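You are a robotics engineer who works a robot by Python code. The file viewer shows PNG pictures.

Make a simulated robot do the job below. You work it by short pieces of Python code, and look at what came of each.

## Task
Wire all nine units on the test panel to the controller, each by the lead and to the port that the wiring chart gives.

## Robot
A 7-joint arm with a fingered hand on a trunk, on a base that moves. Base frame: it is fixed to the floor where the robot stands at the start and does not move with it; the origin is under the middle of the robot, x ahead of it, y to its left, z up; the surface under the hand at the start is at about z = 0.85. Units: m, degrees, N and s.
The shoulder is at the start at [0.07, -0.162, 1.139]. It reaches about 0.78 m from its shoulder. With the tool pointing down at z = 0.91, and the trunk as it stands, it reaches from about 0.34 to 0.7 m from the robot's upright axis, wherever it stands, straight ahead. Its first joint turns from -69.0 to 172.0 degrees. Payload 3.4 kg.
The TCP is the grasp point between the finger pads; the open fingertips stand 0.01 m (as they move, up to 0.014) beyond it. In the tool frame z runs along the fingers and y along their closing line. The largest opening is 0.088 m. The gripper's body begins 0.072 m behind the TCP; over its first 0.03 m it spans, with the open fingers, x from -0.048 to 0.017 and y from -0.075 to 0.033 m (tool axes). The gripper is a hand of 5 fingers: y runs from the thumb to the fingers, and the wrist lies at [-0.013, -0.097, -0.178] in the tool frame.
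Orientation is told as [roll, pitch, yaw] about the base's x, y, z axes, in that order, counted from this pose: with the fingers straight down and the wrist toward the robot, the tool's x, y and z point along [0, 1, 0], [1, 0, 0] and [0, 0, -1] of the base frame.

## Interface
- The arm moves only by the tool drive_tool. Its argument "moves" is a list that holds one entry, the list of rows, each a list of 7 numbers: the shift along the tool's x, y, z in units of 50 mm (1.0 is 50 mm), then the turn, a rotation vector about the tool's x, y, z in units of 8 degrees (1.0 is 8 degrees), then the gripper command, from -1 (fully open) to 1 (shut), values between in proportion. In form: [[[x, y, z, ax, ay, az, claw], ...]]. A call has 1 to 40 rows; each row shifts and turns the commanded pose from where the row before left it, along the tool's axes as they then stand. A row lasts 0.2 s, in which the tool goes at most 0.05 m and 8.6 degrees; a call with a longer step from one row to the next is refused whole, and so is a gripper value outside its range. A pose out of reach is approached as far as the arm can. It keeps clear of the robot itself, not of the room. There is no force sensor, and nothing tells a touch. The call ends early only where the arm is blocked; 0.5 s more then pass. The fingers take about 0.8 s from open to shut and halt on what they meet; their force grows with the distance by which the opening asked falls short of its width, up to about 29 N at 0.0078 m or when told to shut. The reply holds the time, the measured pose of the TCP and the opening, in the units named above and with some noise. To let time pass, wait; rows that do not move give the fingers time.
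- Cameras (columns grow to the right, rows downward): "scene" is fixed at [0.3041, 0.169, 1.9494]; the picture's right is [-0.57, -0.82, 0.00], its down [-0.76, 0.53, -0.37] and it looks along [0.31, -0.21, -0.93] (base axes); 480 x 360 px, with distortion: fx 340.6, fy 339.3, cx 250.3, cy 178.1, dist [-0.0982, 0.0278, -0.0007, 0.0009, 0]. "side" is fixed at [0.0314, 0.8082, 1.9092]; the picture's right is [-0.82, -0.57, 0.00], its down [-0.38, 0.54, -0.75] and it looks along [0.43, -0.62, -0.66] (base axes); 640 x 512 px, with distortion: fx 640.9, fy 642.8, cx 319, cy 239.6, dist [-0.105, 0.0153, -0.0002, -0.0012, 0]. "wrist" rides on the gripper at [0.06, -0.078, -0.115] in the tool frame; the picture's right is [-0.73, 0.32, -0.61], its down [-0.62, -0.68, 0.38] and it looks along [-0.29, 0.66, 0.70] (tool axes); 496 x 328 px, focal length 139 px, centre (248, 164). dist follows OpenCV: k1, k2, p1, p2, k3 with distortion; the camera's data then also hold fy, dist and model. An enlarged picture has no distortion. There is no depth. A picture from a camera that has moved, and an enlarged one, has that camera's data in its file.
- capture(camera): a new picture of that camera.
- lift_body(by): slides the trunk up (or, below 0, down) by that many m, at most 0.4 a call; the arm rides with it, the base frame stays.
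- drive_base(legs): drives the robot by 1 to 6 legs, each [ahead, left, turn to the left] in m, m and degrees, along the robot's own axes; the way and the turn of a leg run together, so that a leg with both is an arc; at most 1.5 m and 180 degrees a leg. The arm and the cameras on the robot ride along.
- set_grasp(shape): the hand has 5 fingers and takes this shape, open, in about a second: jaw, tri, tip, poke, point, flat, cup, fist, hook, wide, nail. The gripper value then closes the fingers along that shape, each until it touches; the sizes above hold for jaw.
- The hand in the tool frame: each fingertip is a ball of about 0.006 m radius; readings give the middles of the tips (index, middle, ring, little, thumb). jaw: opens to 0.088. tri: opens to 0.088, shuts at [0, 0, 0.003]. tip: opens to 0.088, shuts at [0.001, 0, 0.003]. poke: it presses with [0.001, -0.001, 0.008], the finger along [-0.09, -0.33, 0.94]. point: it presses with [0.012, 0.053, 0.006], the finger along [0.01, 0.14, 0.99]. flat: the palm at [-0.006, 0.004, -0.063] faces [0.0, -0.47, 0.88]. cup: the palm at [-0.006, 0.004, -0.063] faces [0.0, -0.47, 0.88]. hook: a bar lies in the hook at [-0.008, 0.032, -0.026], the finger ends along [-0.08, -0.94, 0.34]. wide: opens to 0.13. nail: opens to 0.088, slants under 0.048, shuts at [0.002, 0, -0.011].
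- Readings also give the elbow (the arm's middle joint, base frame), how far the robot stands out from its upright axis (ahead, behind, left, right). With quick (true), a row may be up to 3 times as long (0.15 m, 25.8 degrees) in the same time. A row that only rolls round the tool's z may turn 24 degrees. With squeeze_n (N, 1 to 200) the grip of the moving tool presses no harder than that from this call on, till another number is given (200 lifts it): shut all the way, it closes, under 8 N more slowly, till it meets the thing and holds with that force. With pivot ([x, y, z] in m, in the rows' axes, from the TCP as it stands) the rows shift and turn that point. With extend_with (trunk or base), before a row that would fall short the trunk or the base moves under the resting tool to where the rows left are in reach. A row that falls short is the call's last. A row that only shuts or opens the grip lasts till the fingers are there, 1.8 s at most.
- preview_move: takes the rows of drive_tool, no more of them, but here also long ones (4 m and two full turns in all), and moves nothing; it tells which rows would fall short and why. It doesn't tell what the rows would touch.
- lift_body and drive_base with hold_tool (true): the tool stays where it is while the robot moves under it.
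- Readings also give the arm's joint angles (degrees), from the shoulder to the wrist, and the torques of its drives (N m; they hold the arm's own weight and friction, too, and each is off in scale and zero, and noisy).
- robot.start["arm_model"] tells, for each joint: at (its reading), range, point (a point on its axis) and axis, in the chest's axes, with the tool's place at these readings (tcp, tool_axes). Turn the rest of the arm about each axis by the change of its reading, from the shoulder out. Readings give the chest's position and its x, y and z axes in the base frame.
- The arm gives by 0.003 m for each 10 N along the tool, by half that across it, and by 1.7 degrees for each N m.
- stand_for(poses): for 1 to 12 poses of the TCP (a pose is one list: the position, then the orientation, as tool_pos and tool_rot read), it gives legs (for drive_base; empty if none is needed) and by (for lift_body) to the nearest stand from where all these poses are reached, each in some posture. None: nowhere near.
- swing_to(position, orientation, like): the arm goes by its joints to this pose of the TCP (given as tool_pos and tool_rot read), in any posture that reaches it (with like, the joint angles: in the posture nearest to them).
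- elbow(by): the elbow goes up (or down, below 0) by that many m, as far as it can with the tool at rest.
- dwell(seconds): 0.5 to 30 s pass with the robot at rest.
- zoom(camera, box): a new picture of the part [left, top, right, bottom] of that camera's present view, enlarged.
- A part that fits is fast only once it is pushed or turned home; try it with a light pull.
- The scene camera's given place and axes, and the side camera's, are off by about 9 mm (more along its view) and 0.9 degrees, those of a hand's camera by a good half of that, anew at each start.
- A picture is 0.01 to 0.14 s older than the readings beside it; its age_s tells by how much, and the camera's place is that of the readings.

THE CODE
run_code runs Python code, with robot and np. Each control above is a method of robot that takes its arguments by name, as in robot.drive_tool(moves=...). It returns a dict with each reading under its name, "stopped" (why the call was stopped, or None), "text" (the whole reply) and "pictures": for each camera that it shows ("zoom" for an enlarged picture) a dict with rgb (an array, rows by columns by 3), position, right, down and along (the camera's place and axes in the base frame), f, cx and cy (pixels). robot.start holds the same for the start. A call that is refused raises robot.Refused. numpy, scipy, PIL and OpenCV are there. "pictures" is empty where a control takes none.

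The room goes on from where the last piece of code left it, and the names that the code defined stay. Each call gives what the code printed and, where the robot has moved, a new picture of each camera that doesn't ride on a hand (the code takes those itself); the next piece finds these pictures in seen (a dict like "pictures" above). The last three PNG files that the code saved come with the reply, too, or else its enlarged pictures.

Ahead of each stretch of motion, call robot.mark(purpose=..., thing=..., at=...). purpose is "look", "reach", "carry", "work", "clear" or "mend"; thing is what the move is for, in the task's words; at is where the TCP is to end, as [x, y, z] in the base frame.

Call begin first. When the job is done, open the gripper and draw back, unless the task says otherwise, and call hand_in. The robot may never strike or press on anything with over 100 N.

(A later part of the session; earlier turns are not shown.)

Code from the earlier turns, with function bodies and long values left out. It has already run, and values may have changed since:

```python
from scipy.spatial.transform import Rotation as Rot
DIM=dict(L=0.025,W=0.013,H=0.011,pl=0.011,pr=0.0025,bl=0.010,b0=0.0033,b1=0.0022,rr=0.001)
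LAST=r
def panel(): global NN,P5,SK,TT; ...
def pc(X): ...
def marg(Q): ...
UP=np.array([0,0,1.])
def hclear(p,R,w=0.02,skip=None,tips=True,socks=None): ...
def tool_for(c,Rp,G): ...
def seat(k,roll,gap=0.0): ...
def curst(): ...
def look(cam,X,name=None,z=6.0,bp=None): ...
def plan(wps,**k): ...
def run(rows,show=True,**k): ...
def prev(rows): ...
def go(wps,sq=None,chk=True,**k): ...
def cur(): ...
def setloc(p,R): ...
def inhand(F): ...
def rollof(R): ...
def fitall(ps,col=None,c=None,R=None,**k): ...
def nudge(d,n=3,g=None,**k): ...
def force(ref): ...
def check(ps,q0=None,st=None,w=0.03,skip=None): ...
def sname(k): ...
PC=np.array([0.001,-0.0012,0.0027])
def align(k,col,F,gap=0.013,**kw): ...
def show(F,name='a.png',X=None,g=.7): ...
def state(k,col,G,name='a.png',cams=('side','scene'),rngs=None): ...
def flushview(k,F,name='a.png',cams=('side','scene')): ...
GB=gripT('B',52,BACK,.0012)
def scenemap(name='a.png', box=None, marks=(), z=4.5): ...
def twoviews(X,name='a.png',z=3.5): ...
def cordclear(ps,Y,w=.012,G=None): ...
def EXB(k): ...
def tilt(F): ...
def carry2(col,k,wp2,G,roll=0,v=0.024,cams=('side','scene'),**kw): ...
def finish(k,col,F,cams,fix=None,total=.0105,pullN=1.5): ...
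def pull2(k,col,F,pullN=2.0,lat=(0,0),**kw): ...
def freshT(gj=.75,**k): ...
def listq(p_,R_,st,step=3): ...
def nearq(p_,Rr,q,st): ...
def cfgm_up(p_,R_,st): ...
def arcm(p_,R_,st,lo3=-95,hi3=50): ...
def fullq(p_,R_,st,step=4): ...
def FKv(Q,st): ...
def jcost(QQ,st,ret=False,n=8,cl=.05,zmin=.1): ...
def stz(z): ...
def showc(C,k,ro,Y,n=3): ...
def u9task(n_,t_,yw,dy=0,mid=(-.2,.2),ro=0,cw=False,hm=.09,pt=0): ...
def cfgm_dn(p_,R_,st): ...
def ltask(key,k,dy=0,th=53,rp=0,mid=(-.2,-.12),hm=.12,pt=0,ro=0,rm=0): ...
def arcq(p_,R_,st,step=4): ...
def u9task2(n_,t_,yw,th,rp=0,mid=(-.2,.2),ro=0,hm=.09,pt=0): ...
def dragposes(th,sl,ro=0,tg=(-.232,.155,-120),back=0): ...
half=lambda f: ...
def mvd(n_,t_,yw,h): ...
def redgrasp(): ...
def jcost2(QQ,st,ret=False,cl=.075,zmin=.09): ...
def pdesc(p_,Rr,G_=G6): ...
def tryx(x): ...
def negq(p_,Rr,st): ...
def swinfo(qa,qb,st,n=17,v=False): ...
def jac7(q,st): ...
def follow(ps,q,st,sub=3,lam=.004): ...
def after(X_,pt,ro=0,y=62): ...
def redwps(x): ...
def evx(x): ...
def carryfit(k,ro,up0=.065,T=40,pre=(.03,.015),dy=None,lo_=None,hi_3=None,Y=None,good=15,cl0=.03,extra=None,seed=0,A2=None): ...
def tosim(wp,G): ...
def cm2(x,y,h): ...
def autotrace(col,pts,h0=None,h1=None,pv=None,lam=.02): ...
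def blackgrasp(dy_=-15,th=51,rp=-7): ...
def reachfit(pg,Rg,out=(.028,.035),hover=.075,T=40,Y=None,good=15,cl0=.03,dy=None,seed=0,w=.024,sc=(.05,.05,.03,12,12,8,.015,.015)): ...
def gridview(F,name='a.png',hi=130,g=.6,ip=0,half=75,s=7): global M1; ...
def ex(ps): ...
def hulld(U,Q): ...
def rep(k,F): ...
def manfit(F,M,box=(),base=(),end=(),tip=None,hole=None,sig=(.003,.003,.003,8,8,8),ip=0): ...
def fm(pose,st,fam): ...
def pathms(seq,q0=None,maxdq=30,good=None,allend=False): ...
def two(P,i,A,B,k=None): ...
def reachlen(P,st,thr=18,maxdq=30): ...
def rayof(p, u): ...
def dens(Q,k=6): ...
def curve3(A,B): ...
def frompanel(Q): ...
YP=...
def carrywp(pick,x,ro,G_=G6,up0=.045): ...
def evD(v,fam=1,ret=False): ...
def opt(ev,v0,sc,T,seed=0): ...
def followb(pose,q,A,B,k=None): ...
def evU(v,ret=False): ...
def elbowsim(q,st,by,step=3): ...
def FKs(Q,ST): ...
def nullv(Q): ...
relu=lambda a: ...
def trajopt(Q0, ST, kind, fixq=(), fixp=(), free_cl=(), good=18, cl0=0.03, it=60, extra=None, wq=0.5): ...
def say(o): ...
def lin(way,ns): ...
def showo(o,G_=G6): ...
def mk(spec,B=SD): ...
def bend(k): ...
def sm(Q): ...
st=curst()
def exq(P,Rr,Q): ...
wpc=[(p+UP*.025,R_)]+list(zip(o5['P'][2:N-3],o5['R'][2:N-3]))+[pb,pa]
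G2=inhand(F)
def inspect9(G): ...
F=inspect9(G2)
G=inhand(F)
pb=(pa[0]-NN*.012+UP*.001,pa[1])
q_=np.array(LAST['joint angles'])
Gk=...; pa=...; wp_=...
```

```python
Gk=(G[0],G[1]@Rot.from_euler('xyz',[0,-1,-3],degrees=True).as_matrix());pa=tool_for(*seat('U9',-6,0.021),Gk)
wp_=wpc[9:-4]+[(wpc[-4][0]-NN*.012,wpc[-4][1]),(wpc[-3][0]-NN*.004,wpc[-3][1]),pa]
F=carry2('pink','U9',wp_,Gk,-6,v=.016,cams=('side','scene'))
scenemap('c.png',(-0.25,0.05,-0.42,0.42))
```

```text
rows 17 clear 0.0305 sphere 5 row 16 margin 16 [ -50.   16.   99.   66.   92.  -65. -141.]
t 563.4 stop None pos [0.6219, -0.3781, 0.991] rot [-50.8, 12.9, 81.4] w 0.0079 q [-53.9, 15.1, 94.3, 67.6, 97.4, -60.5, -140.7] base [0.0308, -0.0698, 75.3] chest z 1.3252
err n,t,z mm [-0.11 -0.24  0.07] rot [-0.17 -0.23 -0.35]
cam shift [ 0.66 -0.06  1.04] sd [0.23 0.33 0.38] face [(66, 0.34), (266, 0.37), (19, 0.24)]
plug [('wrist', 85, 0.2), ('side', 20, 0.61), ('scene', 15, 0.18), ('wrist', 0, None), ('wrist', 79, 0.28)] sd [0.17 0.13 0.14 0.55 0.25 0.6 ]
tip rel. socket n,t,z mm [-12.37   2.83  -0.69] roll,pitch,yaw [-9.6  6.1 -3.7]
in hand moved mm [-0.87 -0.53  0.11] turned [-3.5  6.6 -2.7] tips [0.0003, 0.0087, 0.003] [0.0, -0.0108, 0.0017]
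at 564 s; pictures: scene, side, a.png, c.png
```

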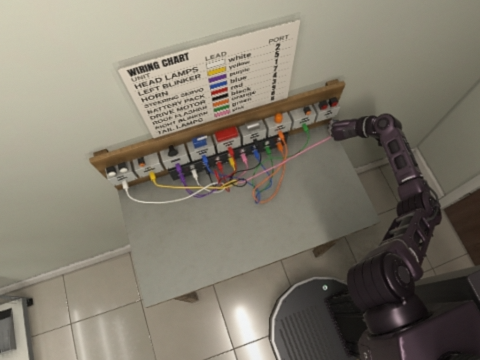

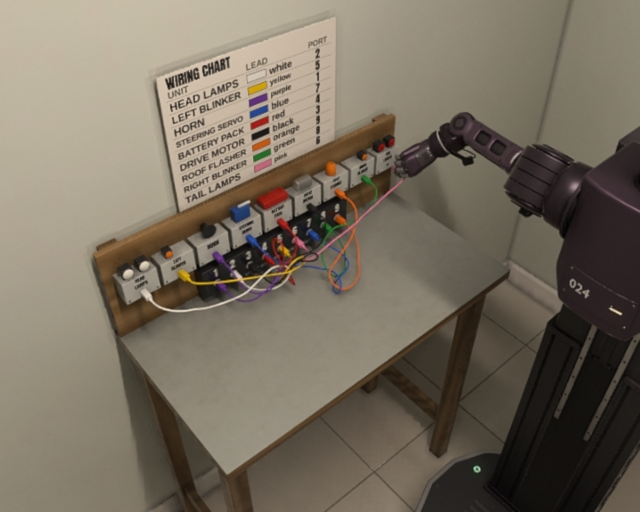

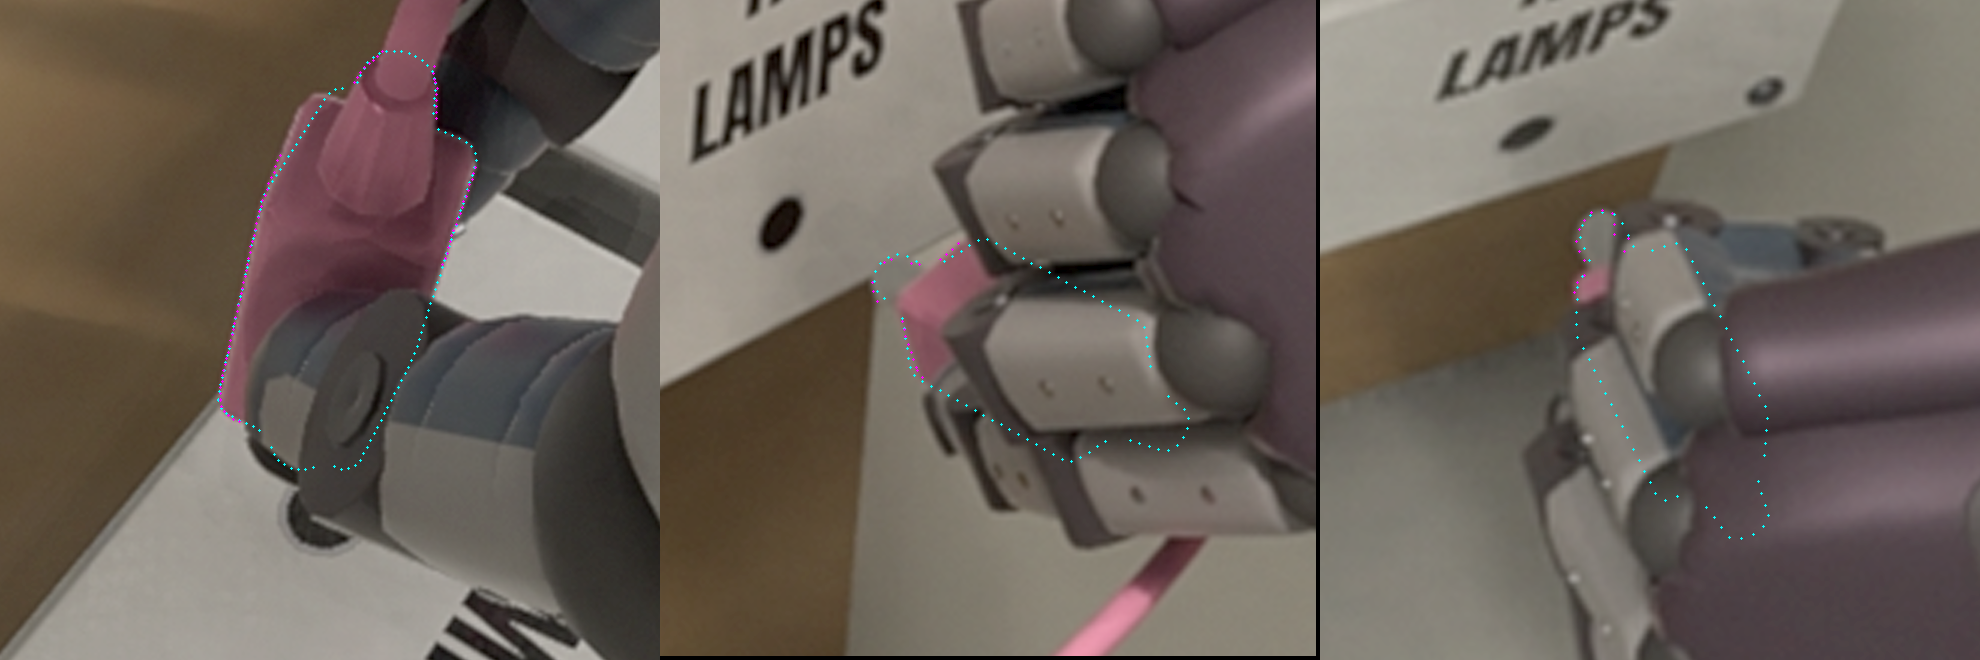

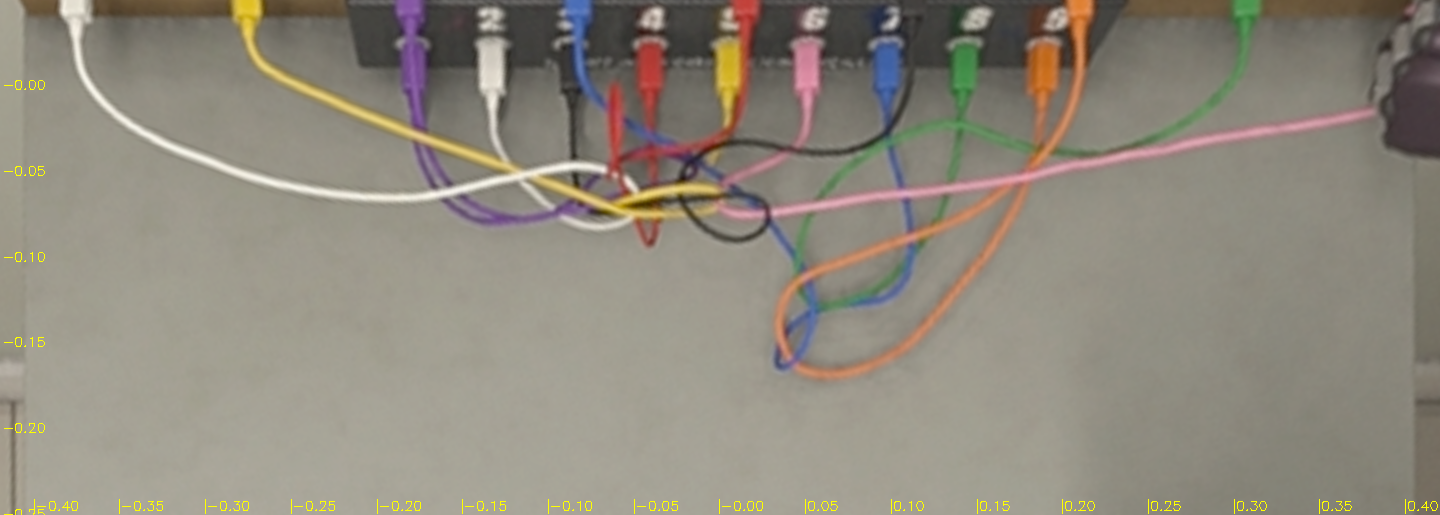

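```python
G=inhand(F);ro=rollof(F['R']);q_=np.array(LAST['joint angles']);print(follow([tool_for(*seat('U9',ro,g_),G) for g_ in(.0135,.005,-.004)],q_,curst()).round(),hclear(*tool_for(*seat('U9',ro,0),G),.012))
F=align('U9','pink',F,gap=0.0135,cams=('side','scene'),extra=EXB('U9'),sig=(.0005,.0005,.0005,3,3,3))
G=inhand(F);print('vs usual',((G[0]-GB[0])@GB[1]*1e3).round(1),Rot.from_matrix(GB[1].T@G[1]).as_euler('xyz',degrees=True).round(1))
```

```text
[[ -51.   16.   96.   63.  100.  -61. -152.]
 [ -51.   18.   97.   60.  101.  -61. -153.]
 [ -51.   20.   97.   57.  101.  -62. -155.]] (np.float64(0.008553138013484101), np.int64(5))
t 564.9 stop None pos [0.6289, -0.3799, 0.9905] rot [-56.7, 13.7, 84.0] w 0.0069 q [-51.3, 16.2, 96.7, 63.0, 100.3, -61.8, -152.4] base [0.0308, -0.0698, 75.3] chest z 1.3252
cam shift [1.54 0.25 0.74] sd [0.21 0.3  0.35] face [(98, 0.28), (266, 0.44), (16, 0.3)]
plug [('wrist', 88, 0.43), ('side', 32, 0.57), ('scene', 21, 0.22), ('wrist', 0, None), ('wrist', 89, 0.44)] sd [0.14 0.11 0.11 0.59 0.23 0.54]
tip rel. socket n,t,z mm [-3.03 -0.23 -0.64] roll,pitch,yaw [-7.5  2.1 -1.1]
in hand moved mm [-0.79 -0.53 -0.52] turned [ 2.1  2.  -1. ] tips [0.0003, 0.0087, 0.003] [0.0009, -0.0112, 0.0019]
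vs usual [-1.9 -0.6 -0.8] [ 5.4  9.1 -9.5]
at 566 s; pictures: scene, side, a.png
```

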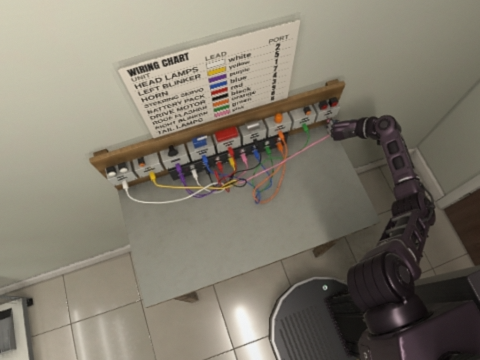

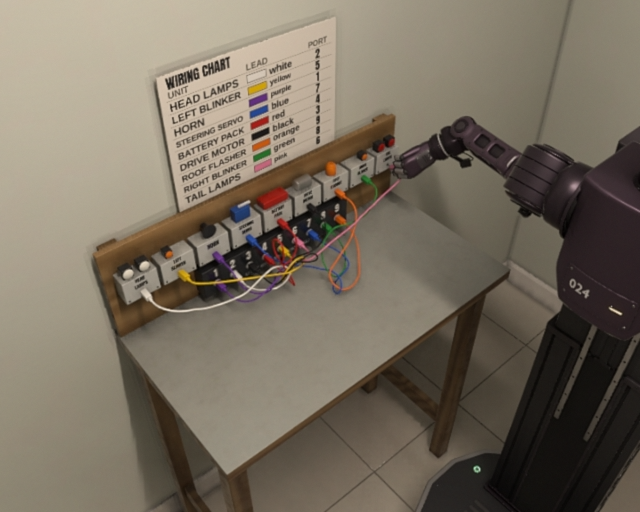

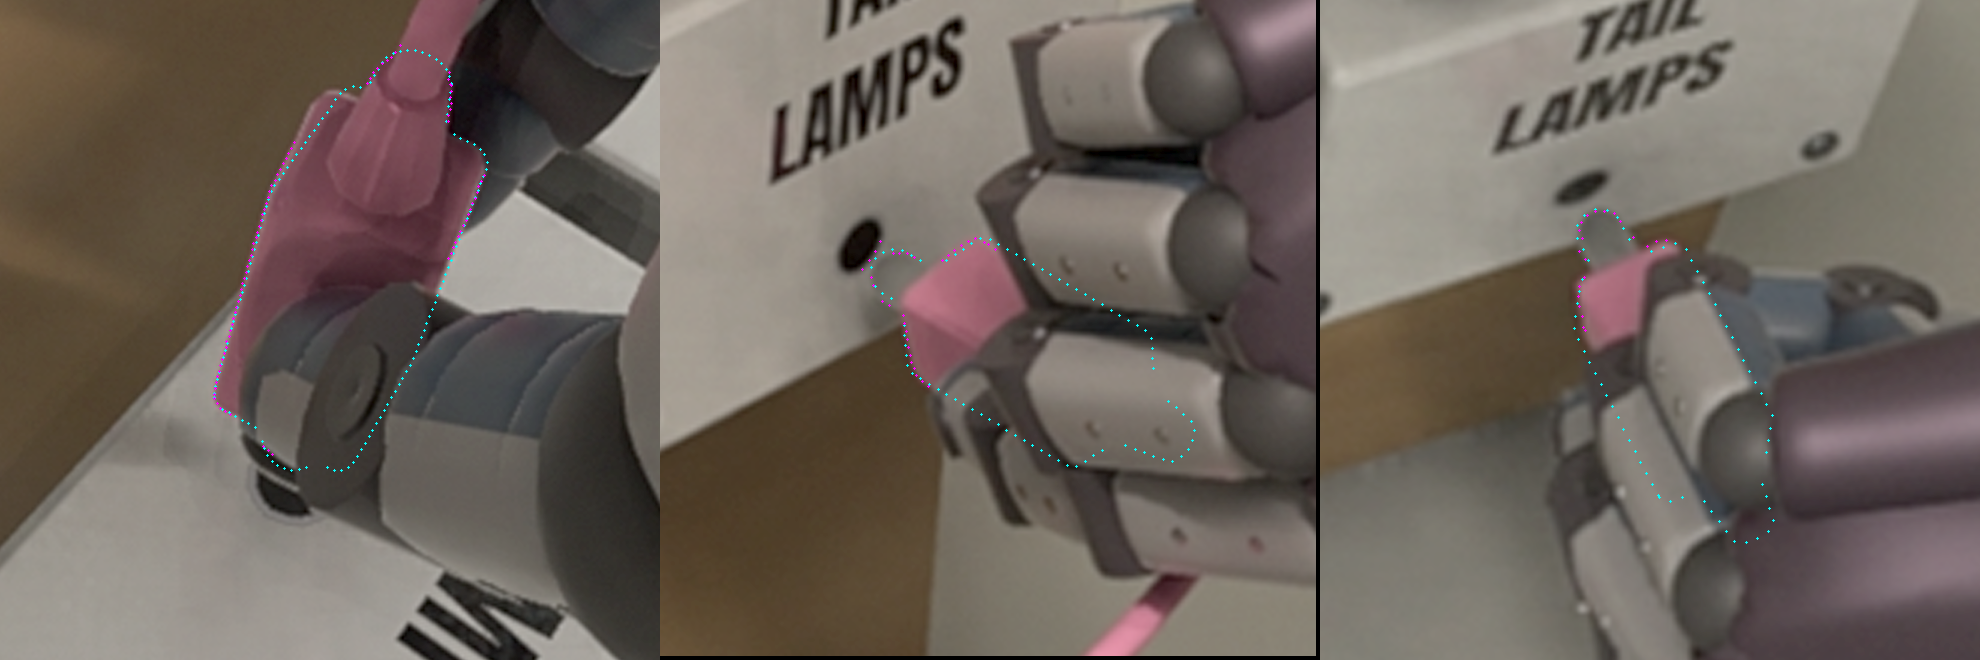

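```python
TREF=np.array(LAST['joint torques']);setloc(*F['tool']);p,R_=cur();tip=pc(F['c']+F['R']@[DIM['L']/2+DIM['pl'],0,0])-pc(SK['U9']);print(tip*1e3)
robot.mark(purpose='work',thing='plug of the pink lead into '+sname('U9'),at=[float(a) for a in tool_for(*seat('U9',ro),G)[0]])
p1=p-TT*tip[1]-UP*tip[2]+NN*.001;p2=p1+NN*(-tip[0]-.001+.006)
ps_,rows=plan([(p1,R_),(p2,R_)],v=0.004,rnd=0.002);run(rows);print('force',force(TREF),'tips',LAST['fingertips'][0],LAST['fingertips'][4])
F=state('U9','pink',G);G2=inhand(F);print('vs usual',((G2[0]-GB[0])@GB[1]*1e3).round(1),Rot.from_matrix(GB[1].T@G2[1]).as_euler('xyz',degrees=True).round(1),tilt(F)*1e3)
```

```text
[-3.0275 -0.2283 -0.6432]
t 567.1 stop None pos [0.6352, -0.3821, 0.9914] rot [-56.8, 13.8, 84.1] w 0.0081 q [-51.4, 17.9, 96.9, 60.7, 100.5, -62.0, -153.1] base [0.0308, -0.0697, 75.3] chest z 1.3255
force [3.5 0.6 0. ] tips [0.0003, 0.0089, 0.0044] [0.0015, -0.0101, 0.0021]
front by hand n,t,z [-6.87 -0.2   1.41]
front by sight [-7.41 -0.28  1.39] rpy [-7.1  3.1 -3.3] [87, 19, 8, 0, 83]
vs usual [-2.4 -0.1 -0.4] [  5.5  10.5 -11.5] [-1.7756  2.7609]
at 567 s; pictures: scene, side, a.png
```

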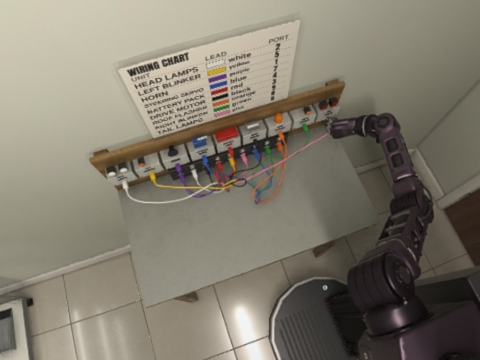

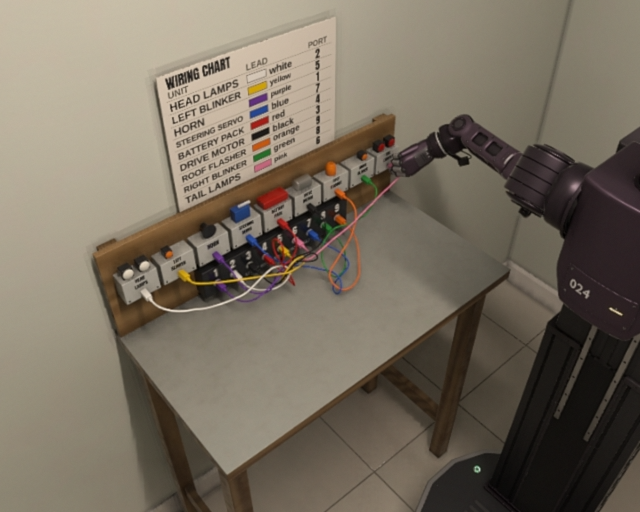

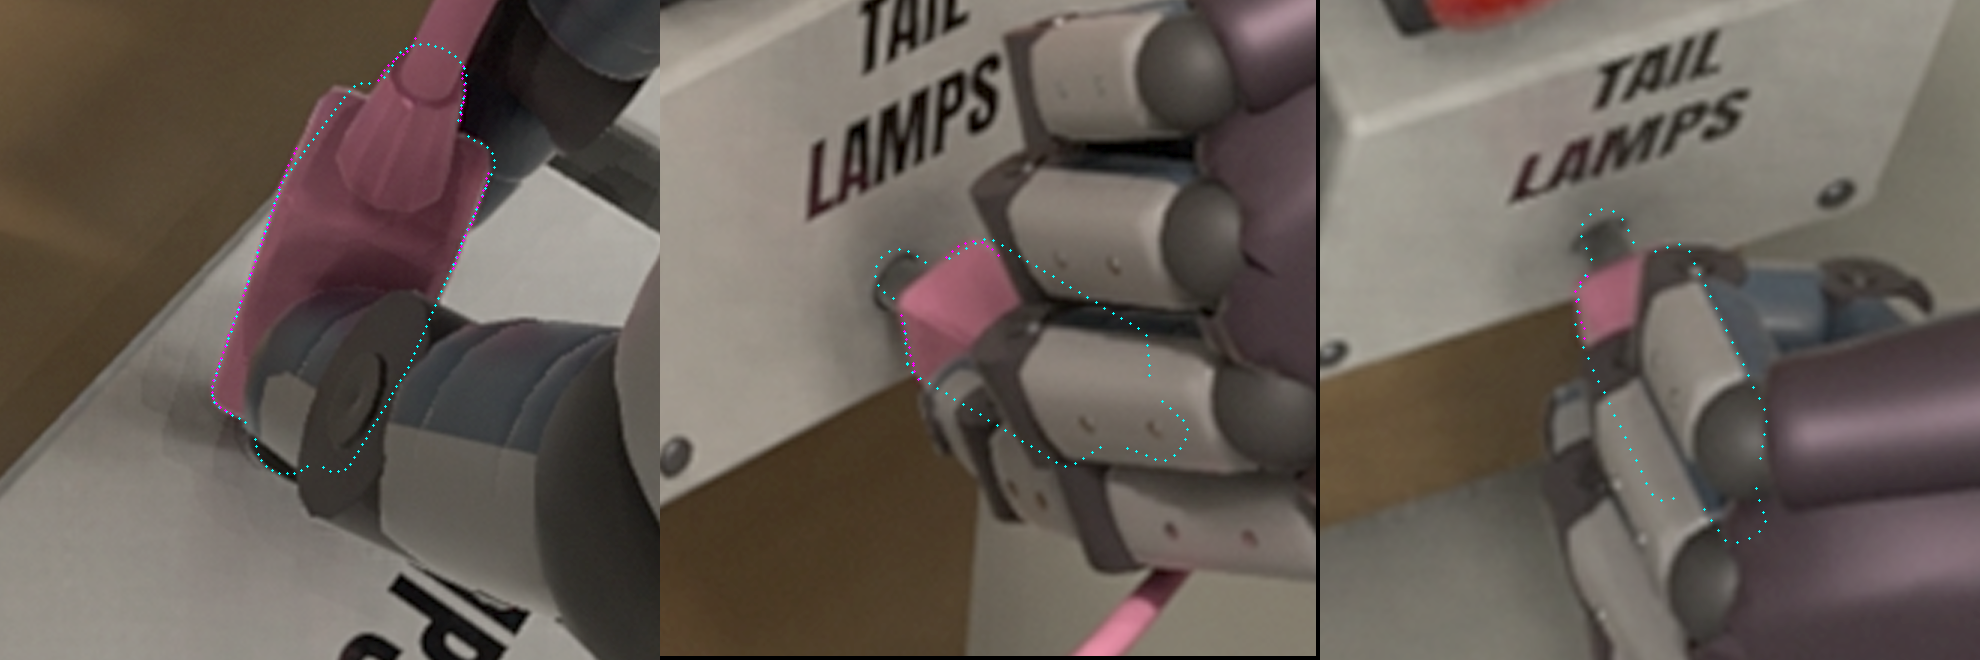

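```python
p,R_=cur();fix=np.array([.0014,-.002]);v=R_.T@(TT*fix[0]+UP*fix[1]+NN*.0008)/.05;w=R_.T@(UP*-4.5)+np.array([0,4,0])
print(pdesc(p,R_@Rot.from_rotvec(w,degrees=True).as_matrix(),GB)[1],pdesc(p,R_,GB)[1])
run([[*(v/2).tolist(),*(w/16).tolist(),1.0]]*2,pivot=[float(a) for a in PC]);print('force',force(TREF),LAST['fingertips'][0],LAST['fingertips'][4])
p2,R2=cur();F=state('U9','pink',(R2.T@(F['c']+TT*fix[0]*.6+UP*fix[1]*.6-p2),R2.T@seat('U9',rollof(F['R']),0)[1]));G2=inhand(F)
print('vs usual',((G2[0]-GB[0])@GB[1]*1e3).round(1),Rot.from_matrix(GB[1].T@G2[1]).as_euler('xyz',degrees=True).round(1),tilt(F)*1e3)
```

```text
[  5.  -1. -14.] [ 10.  -5. -14.]
t 568.0 stop None pos [0.637, -0.383, 0.99] rot [-52.9, 13.7, 79.5] w 0.0082 q [-52.6, 17.2, 94.4, 64.8, 96.3, -57.8, -142.0] base [0.0308, -0.0697, 75.3] chest z 1.3265
force [ 4.   2.8 -0.5] [0.0003, 0.0089, 0.0044] [0.0004, -0.0103, 0.0018]
front by hand n,t,z [-7.51 -0.59  1.6 ]
front by sight [-6.8  -0.53  0.49] rpy [-8.2 -0.5 -2.7] [58, 12, 2, 0, 64]
vs usual [-2.3  0.4  0. ] [ 5.5  2.1 -7.1] [-1.7259  0.2822]
at 568 s; pictures: scene, side, a.png
```

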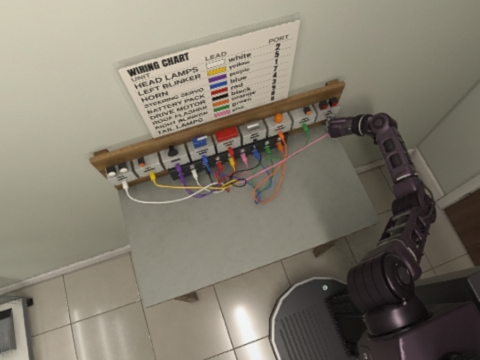

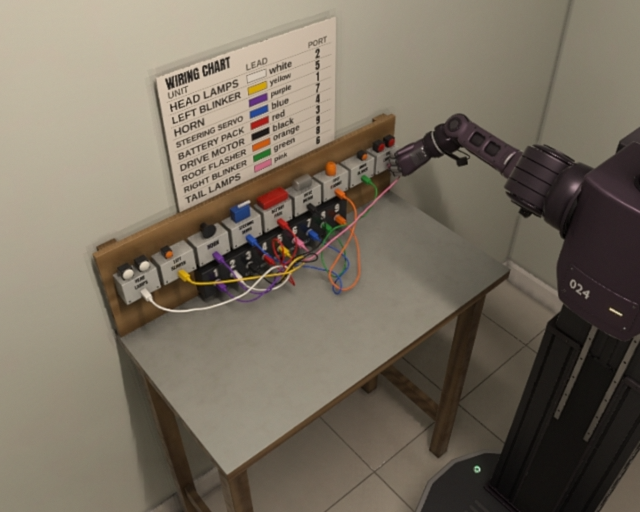

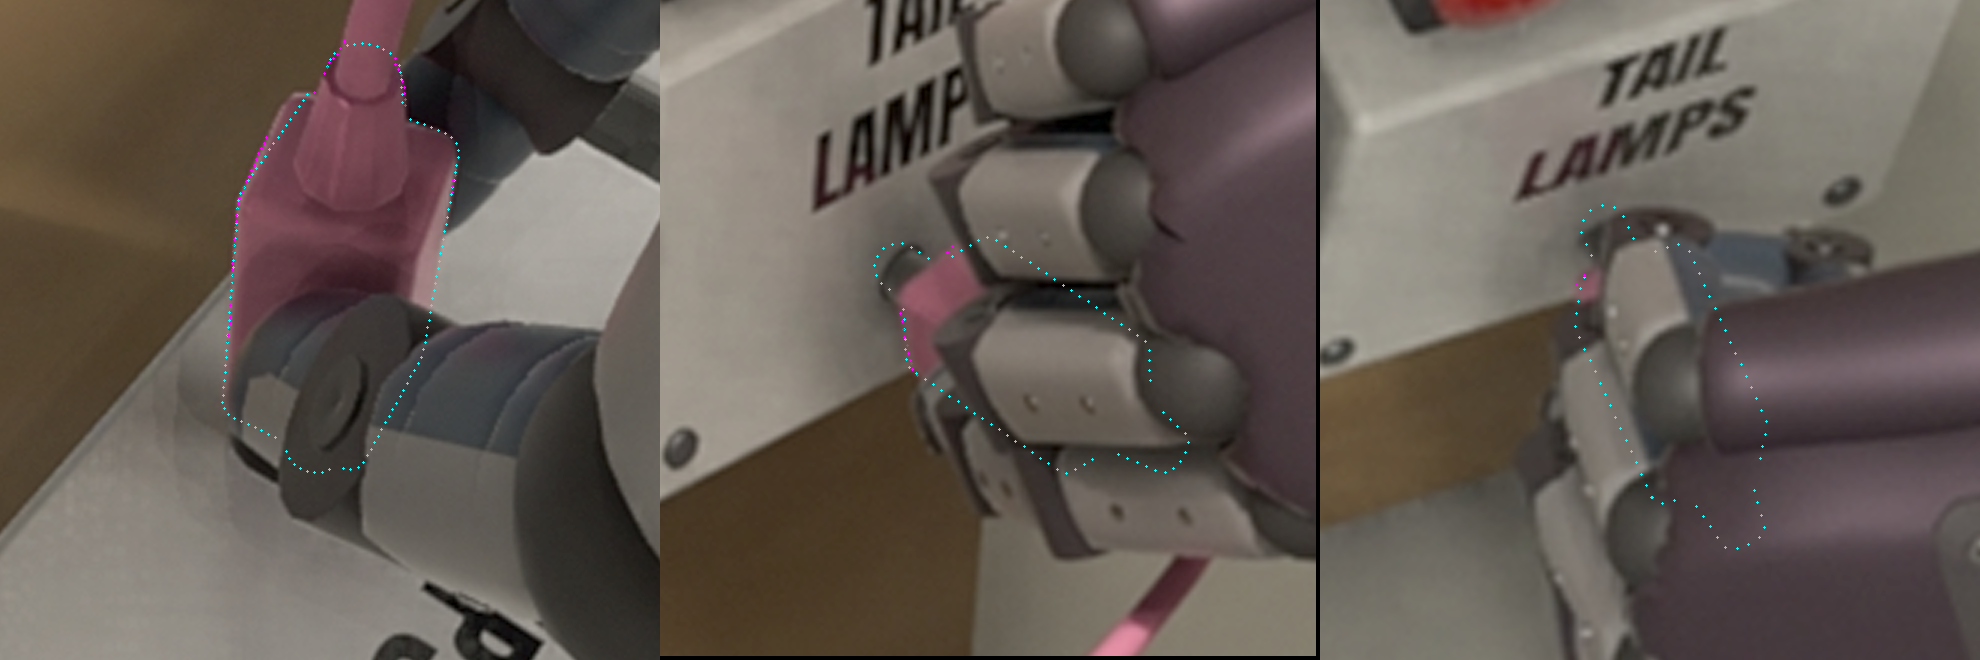

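```python
F,ok=finish('U9','pink',F,('side',),total=.0085);print(ok);G2=inhand(F)
print('vs usual',((G2[0]-GB[0])@GB[1]*1e3).round(1),Rot.from_matrix(GB[1].T@G2[1]).as_euler('xyz',degrees=True).round(1),tilt(F)*1e3)
flushview('U9',F,'b.png')
```

```text
fix [ 1.3807 -0.2258]
t 569.0 stop None pos [0.6394, -0.3828, 0.9882] rot [-52.8, 13.7, 79.7] w 0.0069 q [-52.5, 18.6, 94.6, 62.3, 96.8, -58.4, -143.3] base [0.0307, -0.0697, 75.3] chest z 1.3258
force [11.6  2.8 -1.9] tips [0.0005, 0.0091, 0.0033] [-0.0005, -0.0094, 0.0006]
front by hand n,t,z [-4.01  0.82 -0.32]
front by sight [-4.46  0.1   0.41] rpy [-12.   -2.   -1.7] [61, 11, 0, 68]
pinch in plug frame [-2.1 -1.1  0.9]
fix [0.7059 0.511 ]
t 569.9 stop None pos [0.6437, -0.3843, 0.9895] rot [-52.6, 13.7, 79.6] w 0.0068 q [-52.5, 20.1, 95.0, 59.6, 97.2, -58.9, -144.5] base [0.0307, -0.0697, 75.3] chest z 1.3254
force [16.   5.4 -1.2] tips [0.0012, 0.0106, 0.004] [0.0, -0.008, 0.0009]
front by hand n,t,z [0.   1.1  0.81]
front by sight [-1.15 -0.08 -0.09] rpy [-12.8   0.7   0.8] [68, 0, 0, 64]
pinch in plug frame [-1.1 -2.   1. ]
True
vs usual [-3.8  1.9  0.2] [ 0.9  2.3 -3.8] [0.2655 0.2336]
at 570 s; pictures: scene, side, c.png, a.png, b.png
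```

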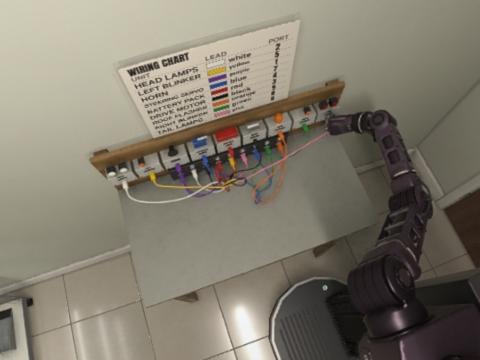

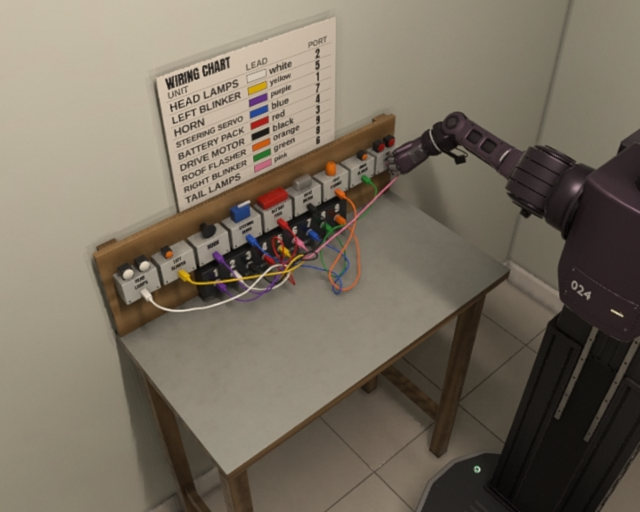

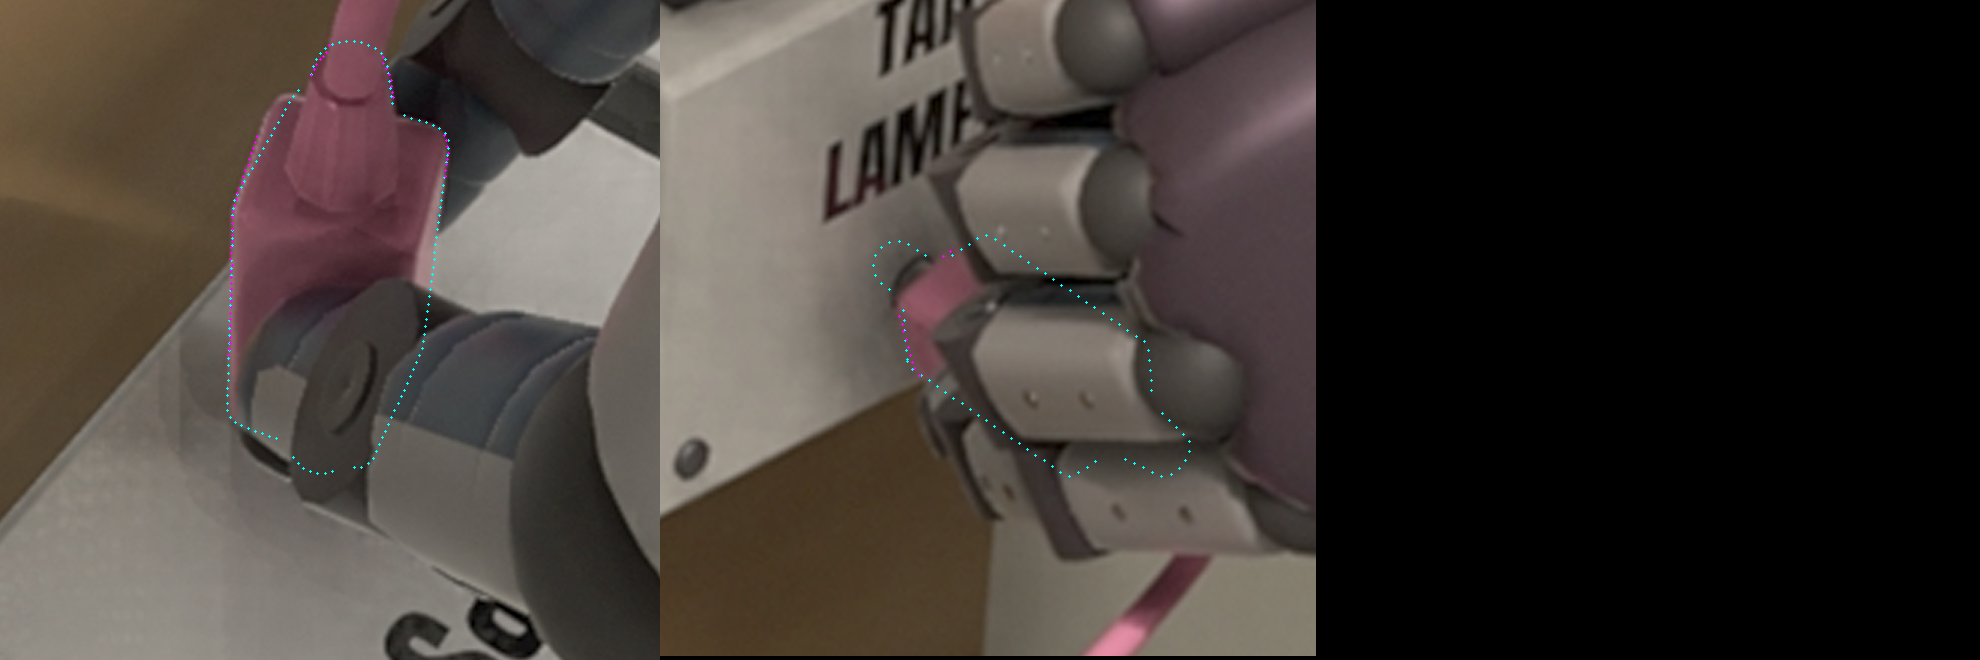

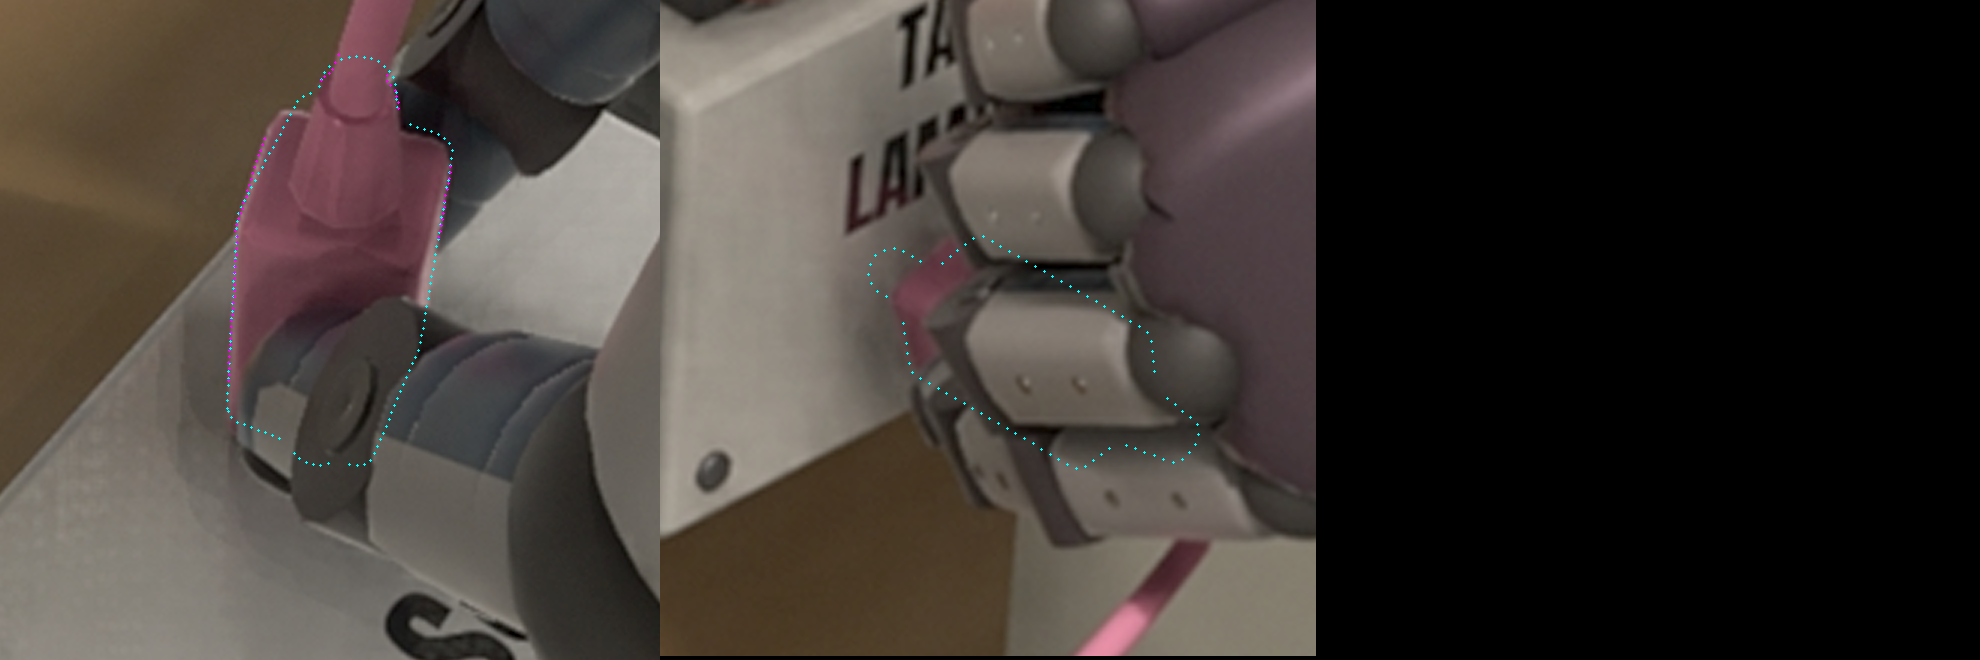

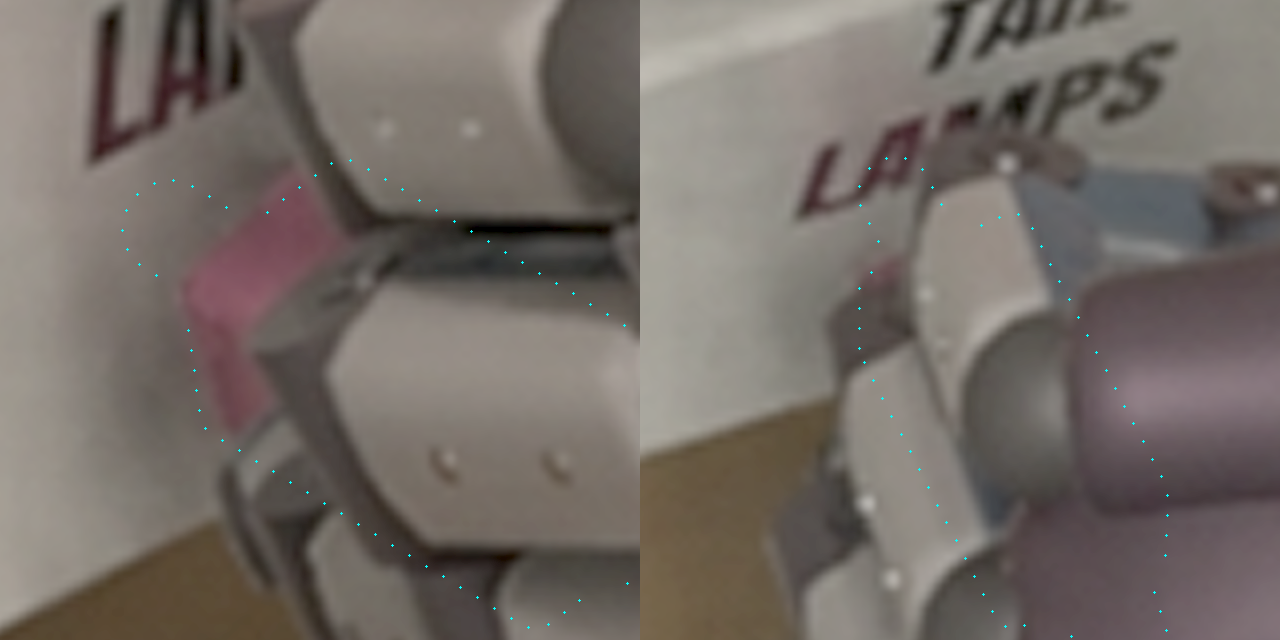

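```python
F=pull2('U9','pink',F,pullN=3.0,lat=(-.003,0),cams=('side',));print(LAST['fingertips'][0],LAST['fingertips'][4])
flushview('U9',F,'b.png')
```

```text
t 570.9 stop None pos [0.643, -0.3841, 0.9888] rot [-52.9, 13.8, 79.4] w 0.0065 q [-52.4, 18.3, 94.6, 63.2, 96.4, -57.9, -142.7] base [0.0309, -0.0699, 75.3] chest z 1.3255
pull force [ 0.9 -0.5 -3.6]
front by hand n,t,z [-0.51  0.42  1.42]
front by sight [0.13 0.02 0.73] rpy [-12.8  -0.8  -1.6] [66, 4, 0, 64]
[0.0013, 0.0084, 0.003] [-0.0006, -0.009, 0.001]
at 571 s; pictures: scene, side, a.png, b.png
```

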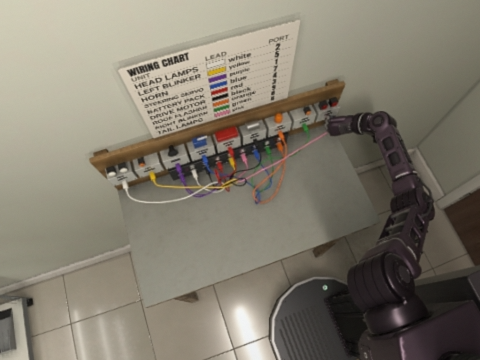

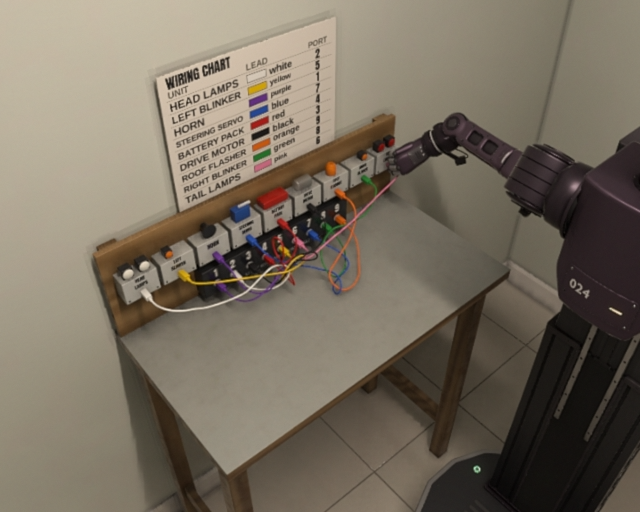

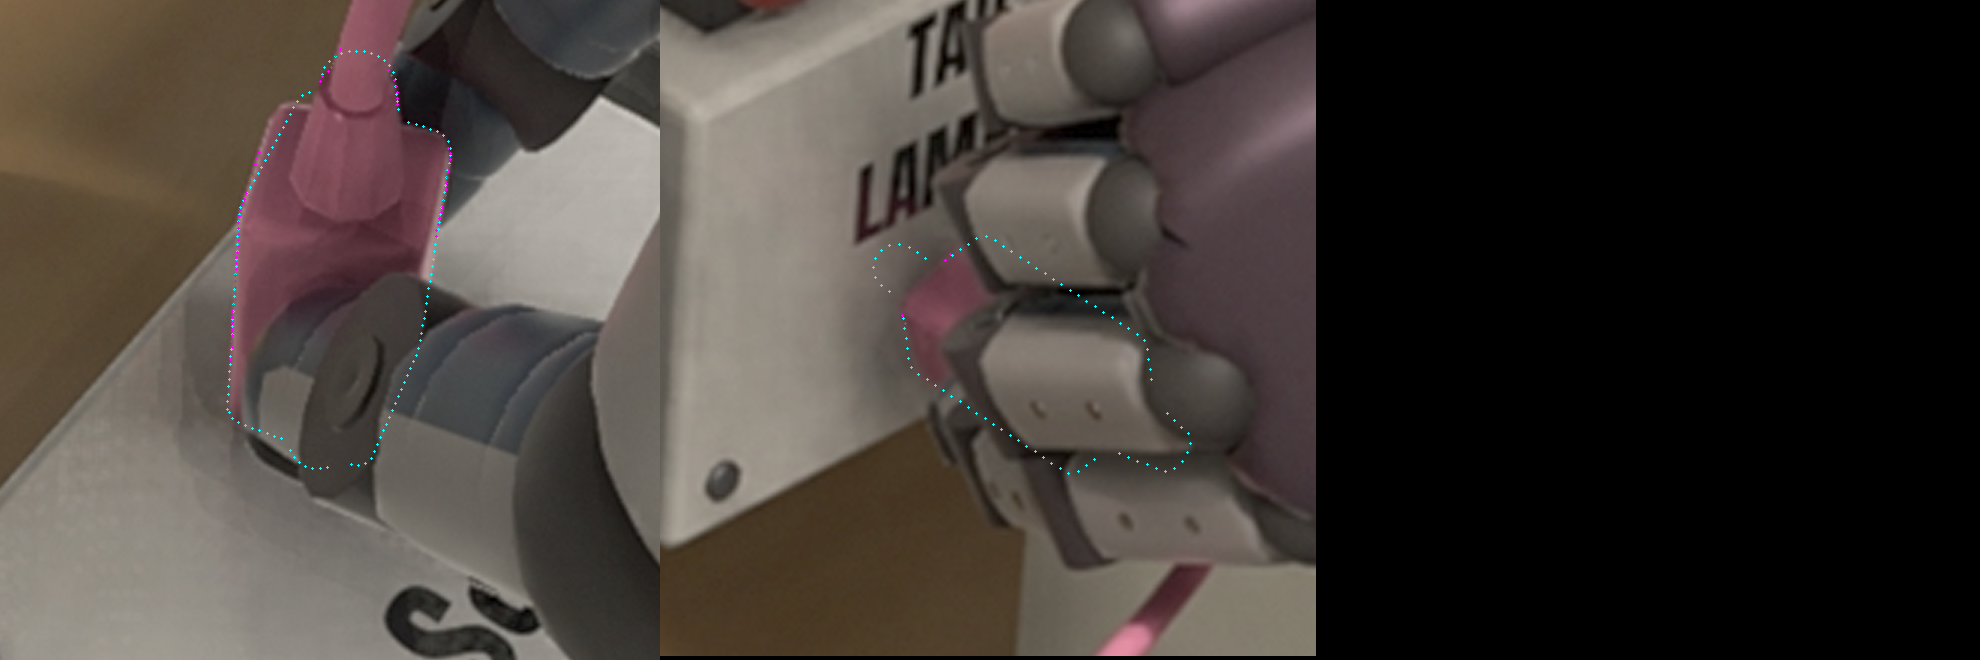

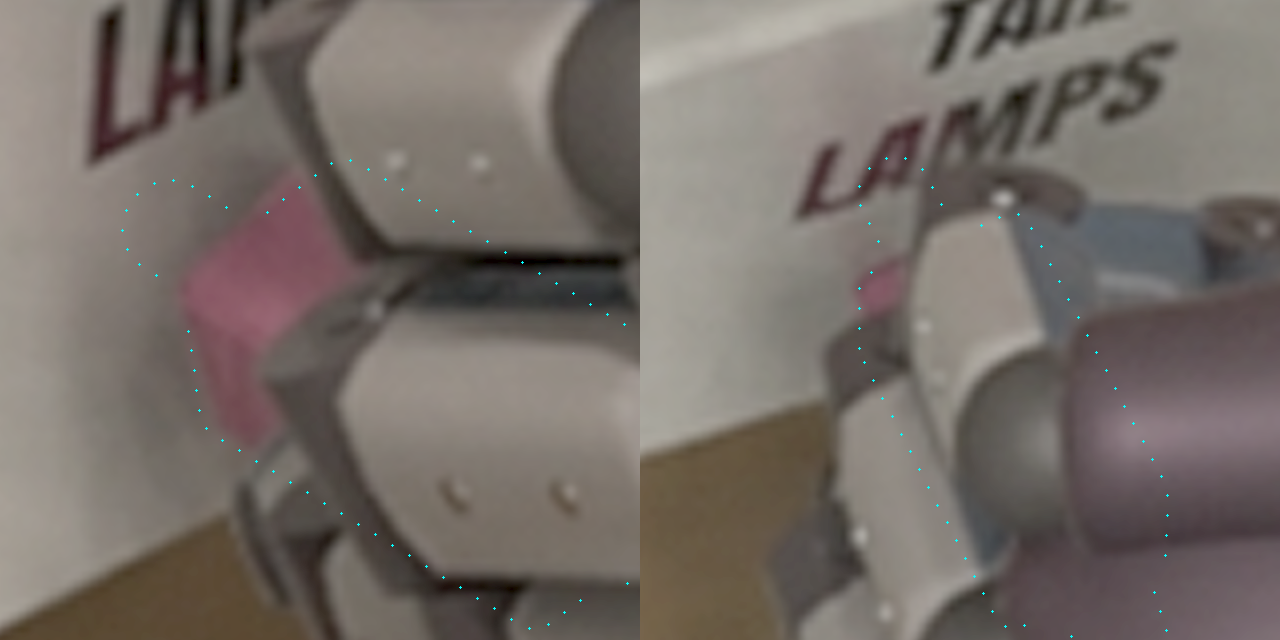

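```python
nudge(-NN*.002+UP*.0012,2);print('pull force',force(TREF),LAST['fingertips'][0],LAST['fingertips'][4])
p,R_=cur();cs,Rs_=seat('U9',-16,0.0002);F=state('U9','pink',(R_.T@(cs-p),R_.T@Rs_),cams=('side',));flushview('U9',F,'b.png')
```

```text
t 571.3 stop None pos [0.6429, -0.3836, 0.9888] rot [-52.9, 13.8, 79.4] w 0.0058 q [-52.5, 18.0, 94.6, 63.7, 96.3, -57.8, -142.4] base [0.0309, -0.0699, 75.3] chest z 1.3256
pull force [-2.7 -0.4 -1.5] [0.001, 0.0086, 0.0026] [-0.0008, -0.0092, 0.0021]
front by hand n,t,z [-0.51  0.36  1.34]
front by sight [ 0.18 -0.65  0.31] rpy [-12.5   0.   -0.4] [66, 3, 0, 60]
at 571 s; pictures: scene, side, a.png, b.png
```

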